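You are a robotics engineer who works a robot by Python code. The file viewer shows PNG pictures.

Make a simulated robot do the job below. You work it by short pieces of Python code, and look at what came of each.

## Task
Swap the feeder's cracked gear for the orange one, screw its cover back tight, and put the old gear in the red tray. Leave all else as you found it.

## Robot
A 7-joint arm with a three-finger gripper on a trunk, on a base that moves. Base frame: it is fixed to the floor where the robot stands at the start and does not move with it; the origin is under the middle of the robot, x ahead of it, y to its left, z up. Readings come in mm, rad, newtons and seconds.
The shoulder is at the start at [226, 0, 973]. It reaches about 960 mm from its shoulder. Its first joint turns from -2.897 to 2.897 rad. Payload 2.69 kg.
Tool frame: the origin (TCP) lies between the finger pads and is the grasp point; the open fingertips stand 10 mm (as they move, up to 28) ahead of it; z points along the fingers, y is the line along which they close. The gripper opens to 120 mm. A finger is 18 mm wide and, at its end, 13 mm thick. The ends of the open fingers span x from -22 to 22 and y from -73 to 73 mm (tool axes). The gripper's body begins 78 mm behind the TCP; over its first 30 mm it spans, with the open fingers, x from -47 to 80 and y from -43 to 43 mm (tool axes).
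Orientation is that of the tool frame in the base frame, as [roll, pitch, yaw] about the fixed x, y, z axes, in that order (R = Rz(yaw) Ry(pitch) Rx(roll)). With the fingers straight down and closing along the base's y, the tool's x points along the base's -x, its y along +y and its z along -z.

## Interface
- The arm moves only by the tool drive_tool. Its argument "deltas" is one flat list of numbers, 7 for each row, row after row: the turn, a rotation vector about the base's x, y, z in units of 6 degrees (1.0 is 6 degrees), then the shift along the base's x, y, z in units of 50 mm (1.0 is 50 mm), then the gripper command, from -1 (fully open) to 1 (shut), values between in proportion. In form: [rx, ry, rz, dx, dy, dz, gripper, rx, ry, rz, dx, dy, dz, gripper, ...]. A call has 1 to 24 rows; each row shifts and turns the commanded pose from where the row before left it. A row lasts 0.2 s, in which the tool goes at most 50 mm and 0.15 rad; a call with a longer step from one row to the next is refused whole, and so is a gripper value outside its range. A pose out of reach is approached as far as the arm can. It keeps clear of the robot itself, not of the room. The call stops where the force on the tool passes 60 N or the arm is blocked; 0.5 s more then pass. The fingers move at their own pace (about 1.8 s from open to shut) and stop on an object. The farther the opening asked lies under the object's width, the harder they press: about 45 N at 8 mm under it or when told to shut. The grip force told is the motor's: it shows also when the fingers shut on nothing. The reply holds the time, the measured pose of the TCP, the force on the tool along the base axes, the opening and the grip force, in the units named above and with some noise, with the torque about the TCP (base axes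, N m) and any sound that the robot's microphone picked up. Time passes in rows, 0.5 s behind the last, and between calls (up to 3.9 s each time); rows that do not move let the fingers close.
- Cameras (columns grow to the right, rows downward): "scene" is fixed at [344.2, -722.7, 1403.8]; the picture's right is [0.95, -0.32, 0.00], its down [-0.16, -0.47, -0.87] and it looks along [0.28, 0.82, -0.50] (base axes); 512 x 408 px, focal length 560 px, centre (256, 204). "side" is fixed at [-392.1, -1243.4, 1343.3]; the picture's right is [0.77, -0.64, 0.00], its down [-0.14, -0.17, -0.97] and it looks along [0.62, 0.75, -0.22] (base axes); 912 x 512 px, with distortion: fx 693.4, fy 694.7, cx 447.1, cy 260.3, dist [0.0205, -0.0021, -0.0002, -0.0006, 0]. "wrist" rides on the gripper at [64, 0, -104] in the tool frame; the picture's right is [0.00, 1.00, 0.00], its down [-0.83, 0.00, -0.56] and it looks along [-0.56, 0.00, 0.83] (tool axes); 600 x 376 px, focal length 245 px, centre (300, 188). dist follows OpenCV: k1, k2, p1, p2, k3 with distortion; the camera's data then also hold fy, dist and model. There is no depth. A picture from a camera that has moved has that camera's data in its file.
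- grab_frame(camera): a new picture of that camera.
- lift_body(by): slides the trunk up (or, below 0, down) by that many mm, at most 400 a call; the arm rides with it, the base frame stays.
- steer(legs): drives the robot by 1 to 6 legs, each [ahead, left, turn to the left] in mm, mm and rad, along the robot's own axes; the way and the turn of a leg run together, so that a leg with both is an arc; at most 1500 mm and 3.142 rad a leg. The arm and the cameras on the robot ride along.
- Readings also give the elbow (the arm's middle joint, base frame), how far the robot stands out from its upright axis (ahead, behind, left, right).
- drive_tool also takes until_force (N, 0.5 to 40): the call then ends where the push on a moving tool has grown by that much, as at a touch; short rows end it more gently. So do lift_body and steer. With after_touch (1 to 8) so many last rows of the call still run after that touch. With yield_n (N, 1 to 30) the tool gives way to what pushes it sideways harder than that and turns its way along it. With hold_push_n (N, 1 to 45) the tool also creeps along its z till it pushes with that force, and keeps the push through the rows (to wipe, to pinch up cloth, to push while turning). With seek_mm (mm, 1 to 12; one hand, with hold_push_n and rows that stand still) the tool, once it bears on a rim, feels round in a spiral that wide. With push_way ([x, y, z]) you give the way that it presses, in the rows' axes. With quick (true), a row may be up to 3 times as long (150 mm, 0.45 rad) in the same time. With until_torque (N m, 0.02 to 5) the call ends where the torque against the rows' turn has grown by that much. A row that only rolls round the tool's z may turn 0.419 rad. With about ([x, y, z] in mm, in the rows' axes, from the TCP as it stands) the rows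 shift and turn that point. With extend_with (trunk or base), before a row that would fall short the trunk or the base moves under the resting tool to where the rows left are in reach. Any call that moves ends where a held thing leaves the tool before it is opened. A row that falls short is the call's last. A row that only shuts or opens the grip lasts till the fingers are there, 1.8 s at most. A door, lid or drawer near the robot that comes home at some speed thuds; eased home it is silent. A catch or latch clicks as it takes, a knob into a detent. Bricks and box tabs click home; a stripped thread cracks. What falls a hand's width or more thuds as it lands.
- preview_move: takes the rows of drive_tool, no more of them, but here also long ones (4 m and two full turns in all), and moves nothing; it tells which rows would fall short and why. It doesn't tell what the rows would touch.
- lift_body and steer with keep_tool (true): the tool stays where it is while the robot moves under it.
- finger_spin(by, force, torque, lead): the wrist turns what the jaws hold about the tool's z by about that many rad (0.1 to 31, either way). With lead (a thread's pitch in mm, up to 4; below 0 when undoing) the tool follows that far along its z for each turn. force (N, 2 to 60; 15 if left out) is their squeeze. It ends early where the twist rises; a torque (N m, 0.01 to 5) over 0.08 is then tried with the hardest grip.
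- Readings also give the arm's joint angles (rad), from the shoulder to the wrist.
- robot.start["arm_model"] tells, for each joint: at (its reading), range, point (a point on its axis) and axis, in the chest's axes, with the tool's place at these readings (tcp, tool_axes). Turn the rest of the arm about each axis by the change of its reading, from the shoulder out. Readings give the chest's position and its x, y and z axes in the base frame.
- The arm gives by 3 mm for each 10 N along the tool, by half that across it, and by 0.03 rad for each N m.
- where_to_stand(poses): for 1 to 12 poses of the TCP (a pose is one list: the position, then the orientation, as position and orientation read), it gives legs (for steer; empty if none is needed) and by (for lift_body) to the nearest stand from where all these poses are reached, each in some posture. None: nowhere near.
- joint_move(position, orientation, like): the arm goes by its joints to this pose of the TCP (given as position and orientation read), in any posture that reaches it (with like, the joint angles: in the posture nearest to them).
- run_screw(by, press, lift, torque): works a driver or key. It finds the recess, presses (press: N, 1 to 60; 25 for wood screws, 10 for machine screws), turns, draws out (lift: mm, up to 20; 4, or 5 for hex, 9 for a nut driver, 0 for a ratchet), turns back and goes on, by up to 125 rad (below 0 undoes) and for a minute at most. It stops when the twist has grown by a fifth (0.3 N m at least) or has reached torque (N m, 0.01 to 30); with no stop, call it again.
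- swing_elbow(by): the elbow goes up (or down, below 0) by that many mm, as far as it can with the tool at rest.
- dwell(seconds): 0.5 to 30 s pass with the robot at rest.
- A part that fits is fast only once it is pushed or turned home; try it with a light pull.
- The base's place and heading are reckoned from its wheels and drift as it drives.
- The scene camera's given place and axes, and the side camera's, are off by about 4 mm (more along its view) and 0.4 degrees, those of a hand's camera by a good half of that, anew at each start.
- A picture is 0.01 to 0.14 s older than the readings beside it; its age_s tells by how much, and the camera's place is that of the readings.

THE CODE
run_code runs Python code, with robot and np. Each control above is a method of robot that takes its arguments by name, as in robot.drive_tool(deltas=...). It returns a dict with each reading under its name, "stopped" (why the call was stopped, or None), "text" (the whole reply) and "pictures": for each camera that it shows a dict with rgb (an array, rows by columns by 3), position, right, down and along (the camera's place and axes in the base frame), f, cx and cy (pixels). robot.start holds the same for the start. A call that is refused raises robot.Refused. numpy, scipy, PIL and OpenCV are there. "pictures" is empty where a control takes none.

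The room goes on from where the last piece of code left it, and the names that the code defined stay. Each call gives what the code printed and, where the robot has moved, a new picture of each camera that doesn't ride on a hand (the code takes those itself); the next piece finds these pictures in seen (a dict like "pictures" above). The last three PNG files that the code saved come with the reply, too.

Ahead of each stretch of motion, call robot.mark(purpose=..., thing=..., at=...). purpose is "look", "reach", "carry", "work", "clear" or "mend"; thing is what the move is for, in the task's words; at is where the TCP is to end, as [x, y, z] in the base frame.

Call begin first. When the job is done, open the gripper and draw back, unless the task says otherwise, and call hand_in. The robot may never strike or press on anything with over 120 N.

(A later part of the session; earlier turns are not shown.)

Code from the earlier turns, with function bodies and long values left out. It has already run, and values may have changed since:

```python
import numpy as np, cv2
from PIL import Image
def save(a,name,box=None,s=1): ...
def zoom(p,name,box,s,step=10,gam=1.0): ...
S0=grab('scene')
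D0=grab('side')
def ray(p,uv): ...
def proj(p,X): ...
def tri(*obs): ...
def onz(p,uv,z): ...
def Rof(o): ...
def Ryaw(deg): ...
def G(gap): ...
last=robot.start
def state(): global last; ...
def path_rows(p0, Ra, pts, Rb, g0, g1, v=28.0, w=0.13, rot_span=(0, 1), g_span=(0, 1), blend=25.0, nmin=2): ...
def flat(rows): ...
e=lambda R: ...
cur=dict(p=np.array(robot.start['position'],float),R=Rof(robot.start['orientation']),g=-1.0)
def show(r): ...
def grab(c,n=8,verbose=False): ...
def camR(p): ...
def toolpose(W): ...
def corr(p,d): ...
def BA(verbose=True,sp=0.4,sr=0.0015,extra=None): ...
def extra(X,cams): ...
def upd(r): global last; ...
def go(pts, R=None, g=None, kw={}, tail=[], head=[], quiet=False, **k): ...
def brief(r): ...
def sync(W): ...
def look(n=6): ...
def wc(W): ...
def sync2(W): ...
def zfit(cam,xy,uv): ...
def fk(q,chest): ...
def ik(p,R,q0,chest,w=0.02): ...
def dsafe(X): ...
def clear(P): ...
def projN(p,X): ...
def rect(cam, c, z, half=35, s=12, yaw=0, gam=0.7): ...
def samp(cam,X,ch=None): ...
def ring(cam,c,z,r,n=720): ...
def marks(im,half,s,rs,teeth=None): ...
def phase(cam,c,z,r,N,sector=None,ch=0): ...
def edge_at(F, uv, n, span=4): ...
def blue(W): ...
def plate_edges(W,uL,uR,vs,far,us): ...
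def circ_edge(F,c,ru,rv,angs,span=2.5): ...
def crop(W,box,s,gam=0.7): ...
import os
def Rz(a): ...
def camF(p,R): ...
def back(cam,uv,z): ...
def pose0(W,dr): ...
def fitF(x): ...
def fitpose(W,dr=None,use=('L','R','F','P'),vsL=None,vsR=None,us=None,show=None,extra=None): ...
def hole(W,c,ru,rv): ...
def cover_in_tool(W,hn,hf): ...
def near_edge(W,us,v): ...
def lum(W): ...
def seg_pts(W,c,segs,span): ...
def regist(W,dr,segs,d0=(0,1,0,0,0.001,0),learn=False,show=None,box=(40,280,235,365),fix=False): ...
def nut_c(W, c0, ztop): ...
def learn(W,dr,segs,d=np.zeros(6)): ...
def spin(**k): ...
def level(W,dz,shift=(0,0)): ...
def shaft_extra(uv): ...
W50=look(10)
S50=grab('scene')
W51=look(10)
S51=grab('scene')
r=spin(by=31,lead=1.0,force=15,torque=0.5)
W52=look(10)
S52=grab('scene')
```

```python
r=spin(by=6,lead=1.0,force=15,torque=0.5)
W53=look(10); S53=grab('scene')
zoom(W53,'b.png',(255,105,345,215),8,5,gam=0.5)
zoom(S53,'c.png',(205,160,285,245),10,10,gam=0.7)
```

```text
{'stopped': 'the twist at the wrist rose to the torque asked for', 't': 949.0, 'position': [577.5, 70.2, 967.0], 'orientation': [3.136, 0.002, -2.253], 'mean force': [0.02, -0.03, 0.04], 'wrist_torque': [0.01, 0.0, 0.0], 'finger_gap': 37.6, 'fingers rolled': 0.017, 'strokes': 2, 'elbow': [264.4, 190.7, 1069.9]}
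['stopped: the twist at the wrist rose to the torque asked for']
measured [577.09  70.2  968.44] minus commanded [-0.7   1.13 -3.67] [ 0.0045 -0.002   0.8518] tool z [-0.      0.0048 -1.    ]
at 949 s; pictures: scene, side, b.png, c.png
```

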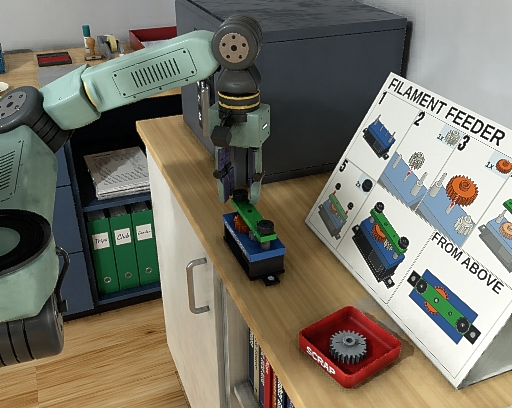

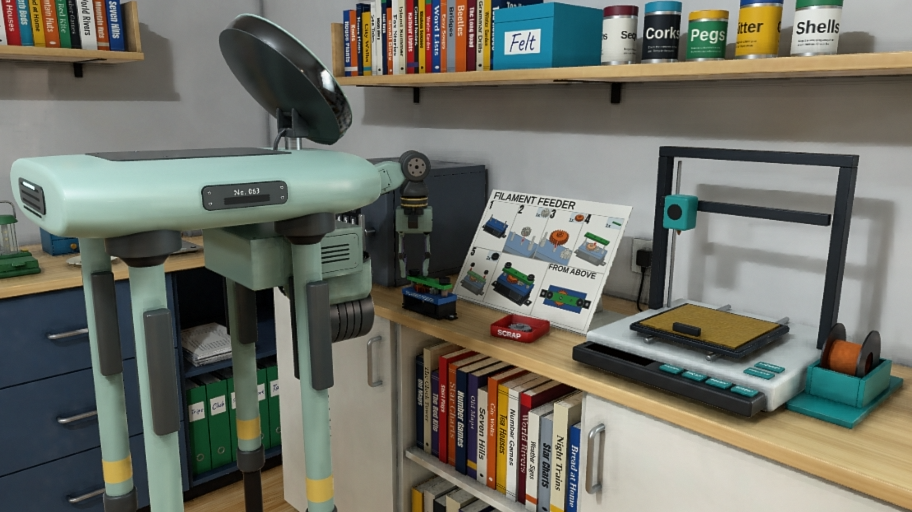

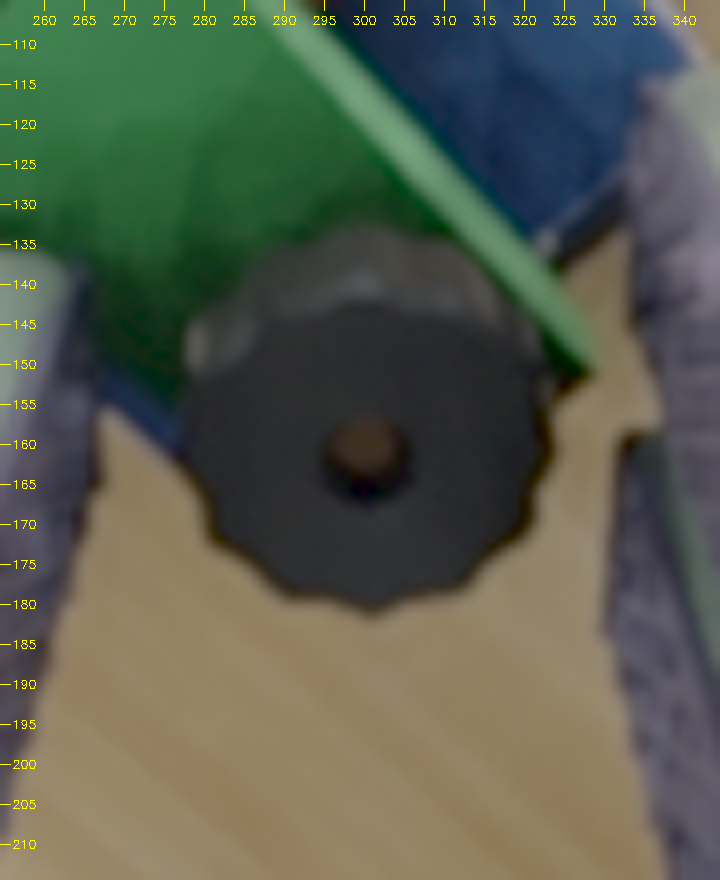

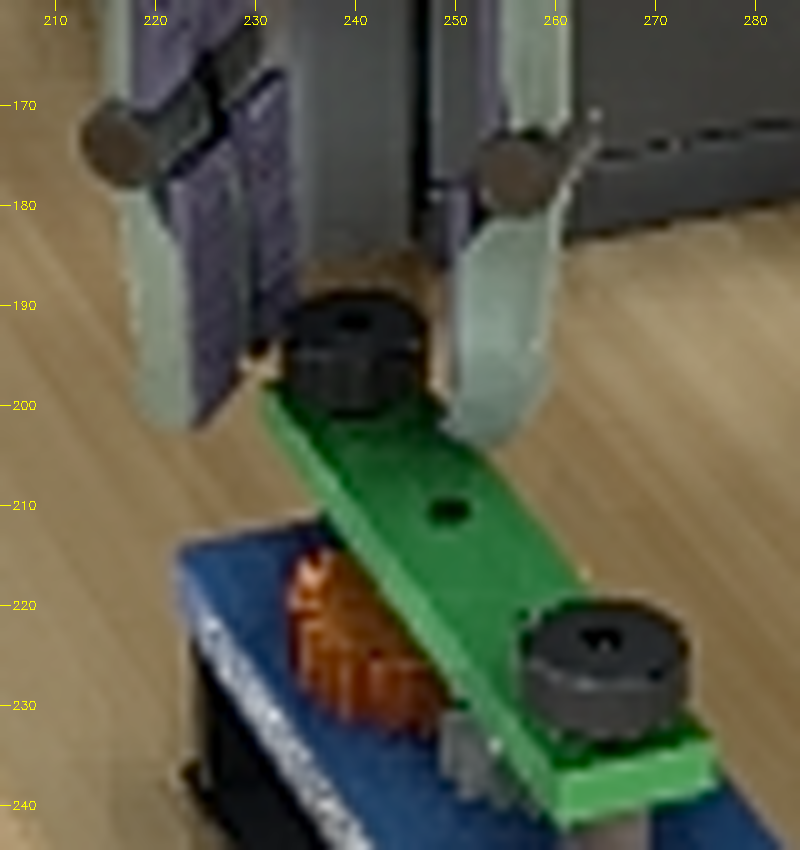

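```python
sync2(W53); cur['g']=G(last['finger_gap']); p=cur['p'].copy()
robot.mark(purpose='clear',thing='feeder',at=[490,30,1045])
r=go([(p[0],p[1],1030),(490,30,1045)],g=-1.0,v=18,blend=35,g_span=(0.2,0.9),tail=[[0,0,0,0,0,0,-1.0]])
W54=look(8); S54=grab('scene'); D54=grab('side')
Image.fromarray(np.hstack([crop(S0,(215,175,300,295),9,0.7),crop(S54,(215,175,300,295),9,0.7)])).save('a.png')
Image.fromarray(np.vstack([crop(D0,(380,250,580,350),6,0.7),crop(D54,(380,250,580,350),6,0.7)])).save('b.png'); os.remove('tmp.png')
zoom(W54,'c.png',(0,0,600,376),2,0)
```

```text
t: 951.6
position: [490.4, 27.4, 1043.2]
orientation: [3.141, 0.004, -2.252]
contact_force: [0.2, -0.3, 0.1]
wrist_torque: [-0.01, -0.01, 0.02]
finger_gap: 119.6
grasp_force: 0.1
joint angles: [-1.737, 1.941, 0.881, 2.005, 0.901, 1.967, 1.716]
elbow: [200.5, 170.0, 1121.6]
measured [ 491.28   29.05 1043.73] minus commanded [ 1.28 -0.95 -1.27] [-0.0011 -0.005   0.0028] tool z [ 0.0034  0.0038 -1.    ]
at 952 s; pictures: scene, side, a.png, b.png, c.png
```

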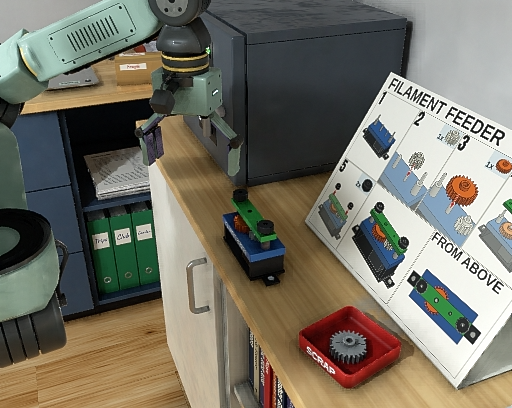

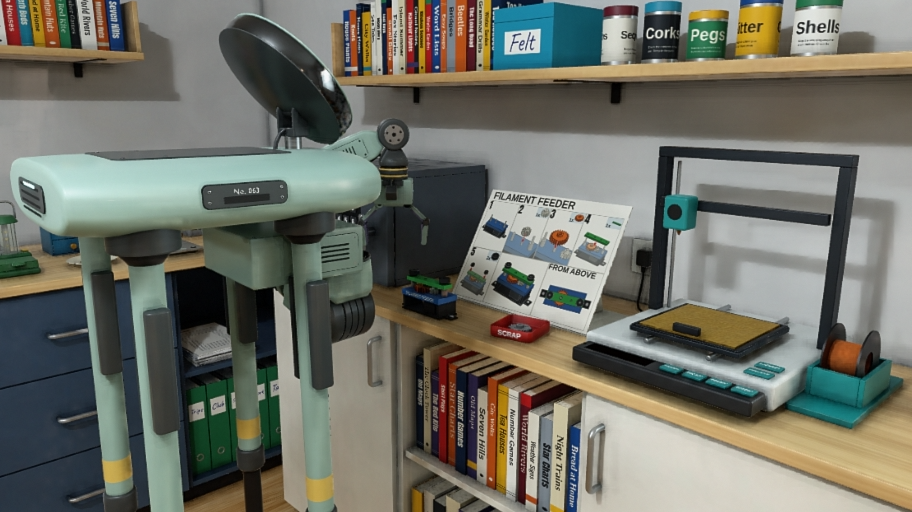

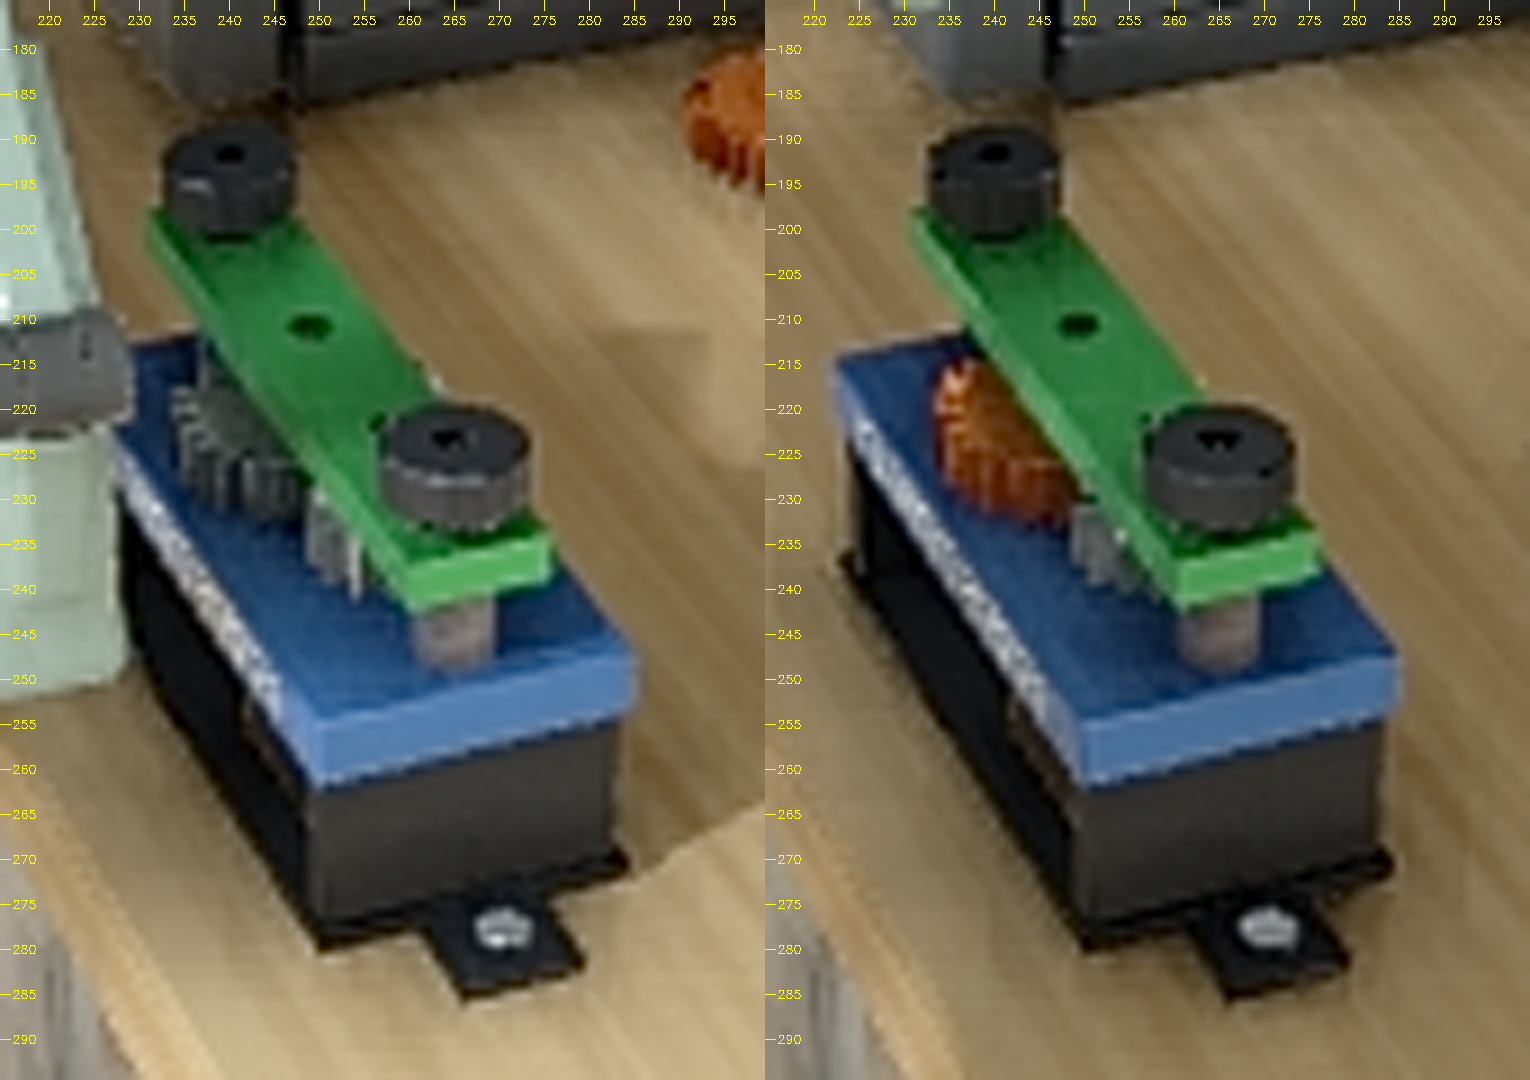

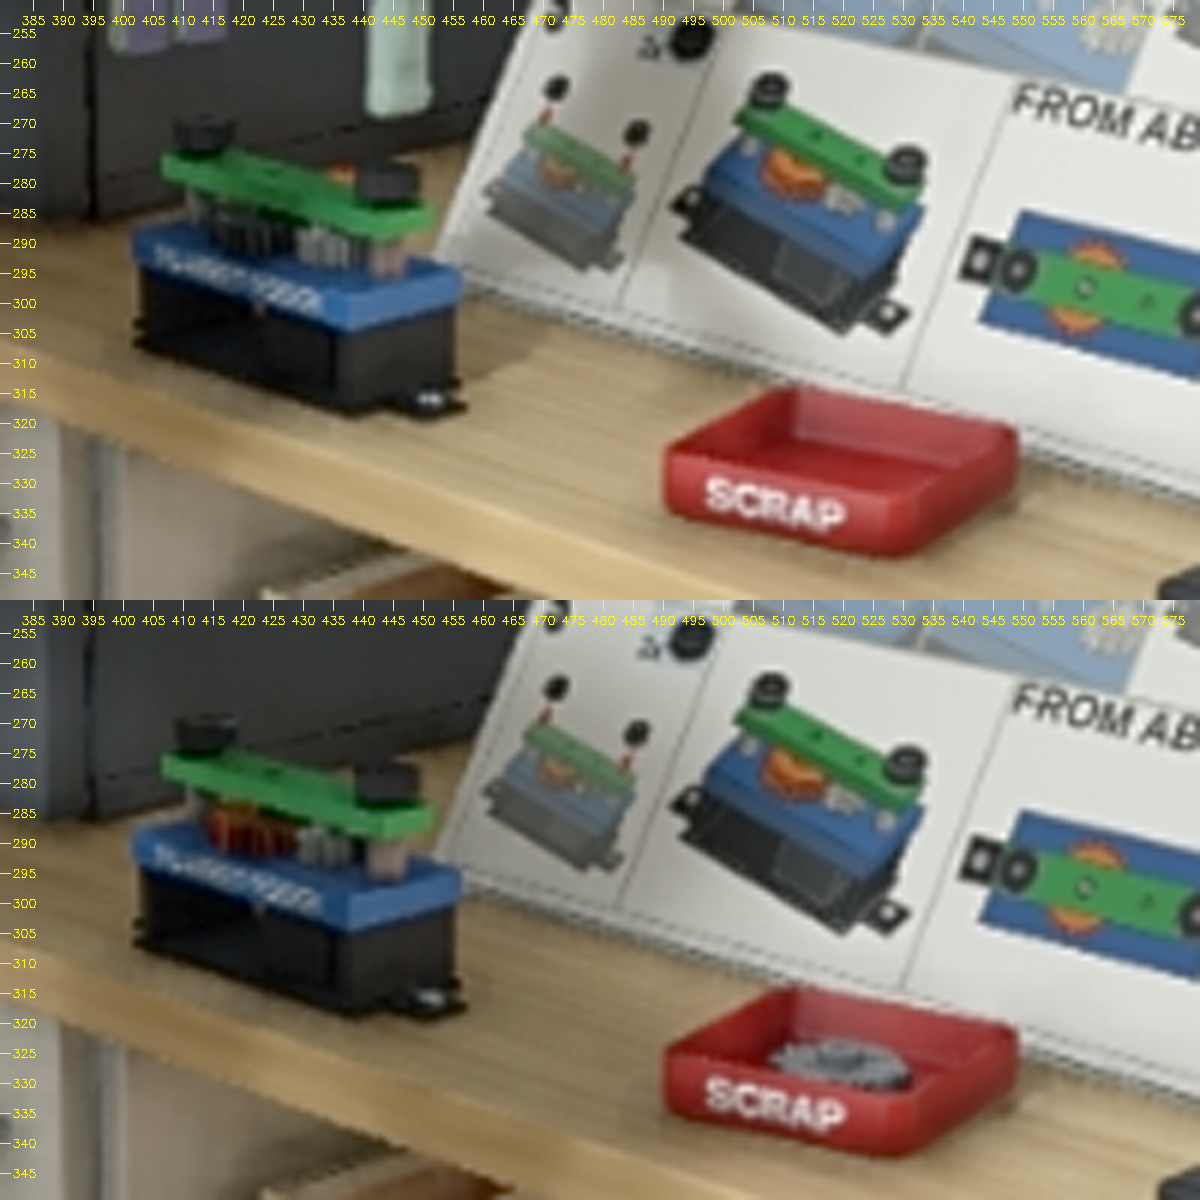

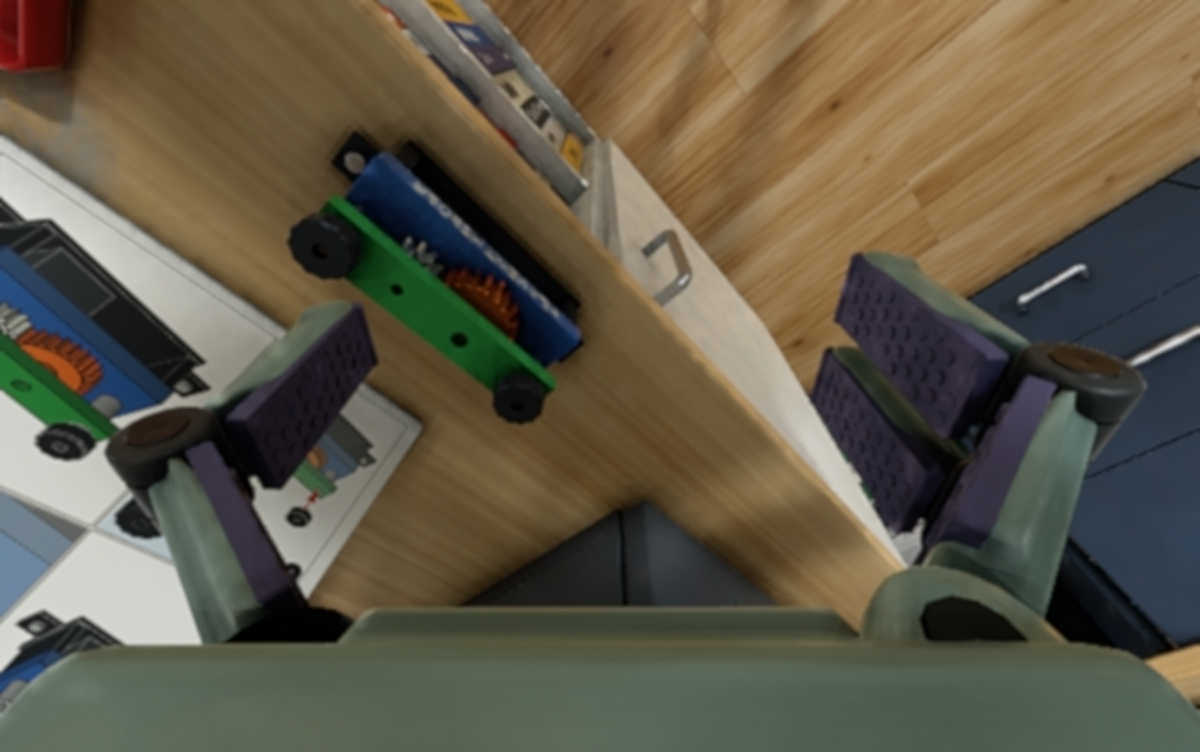

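Request:
hand_in()

```text
Handed in.
```

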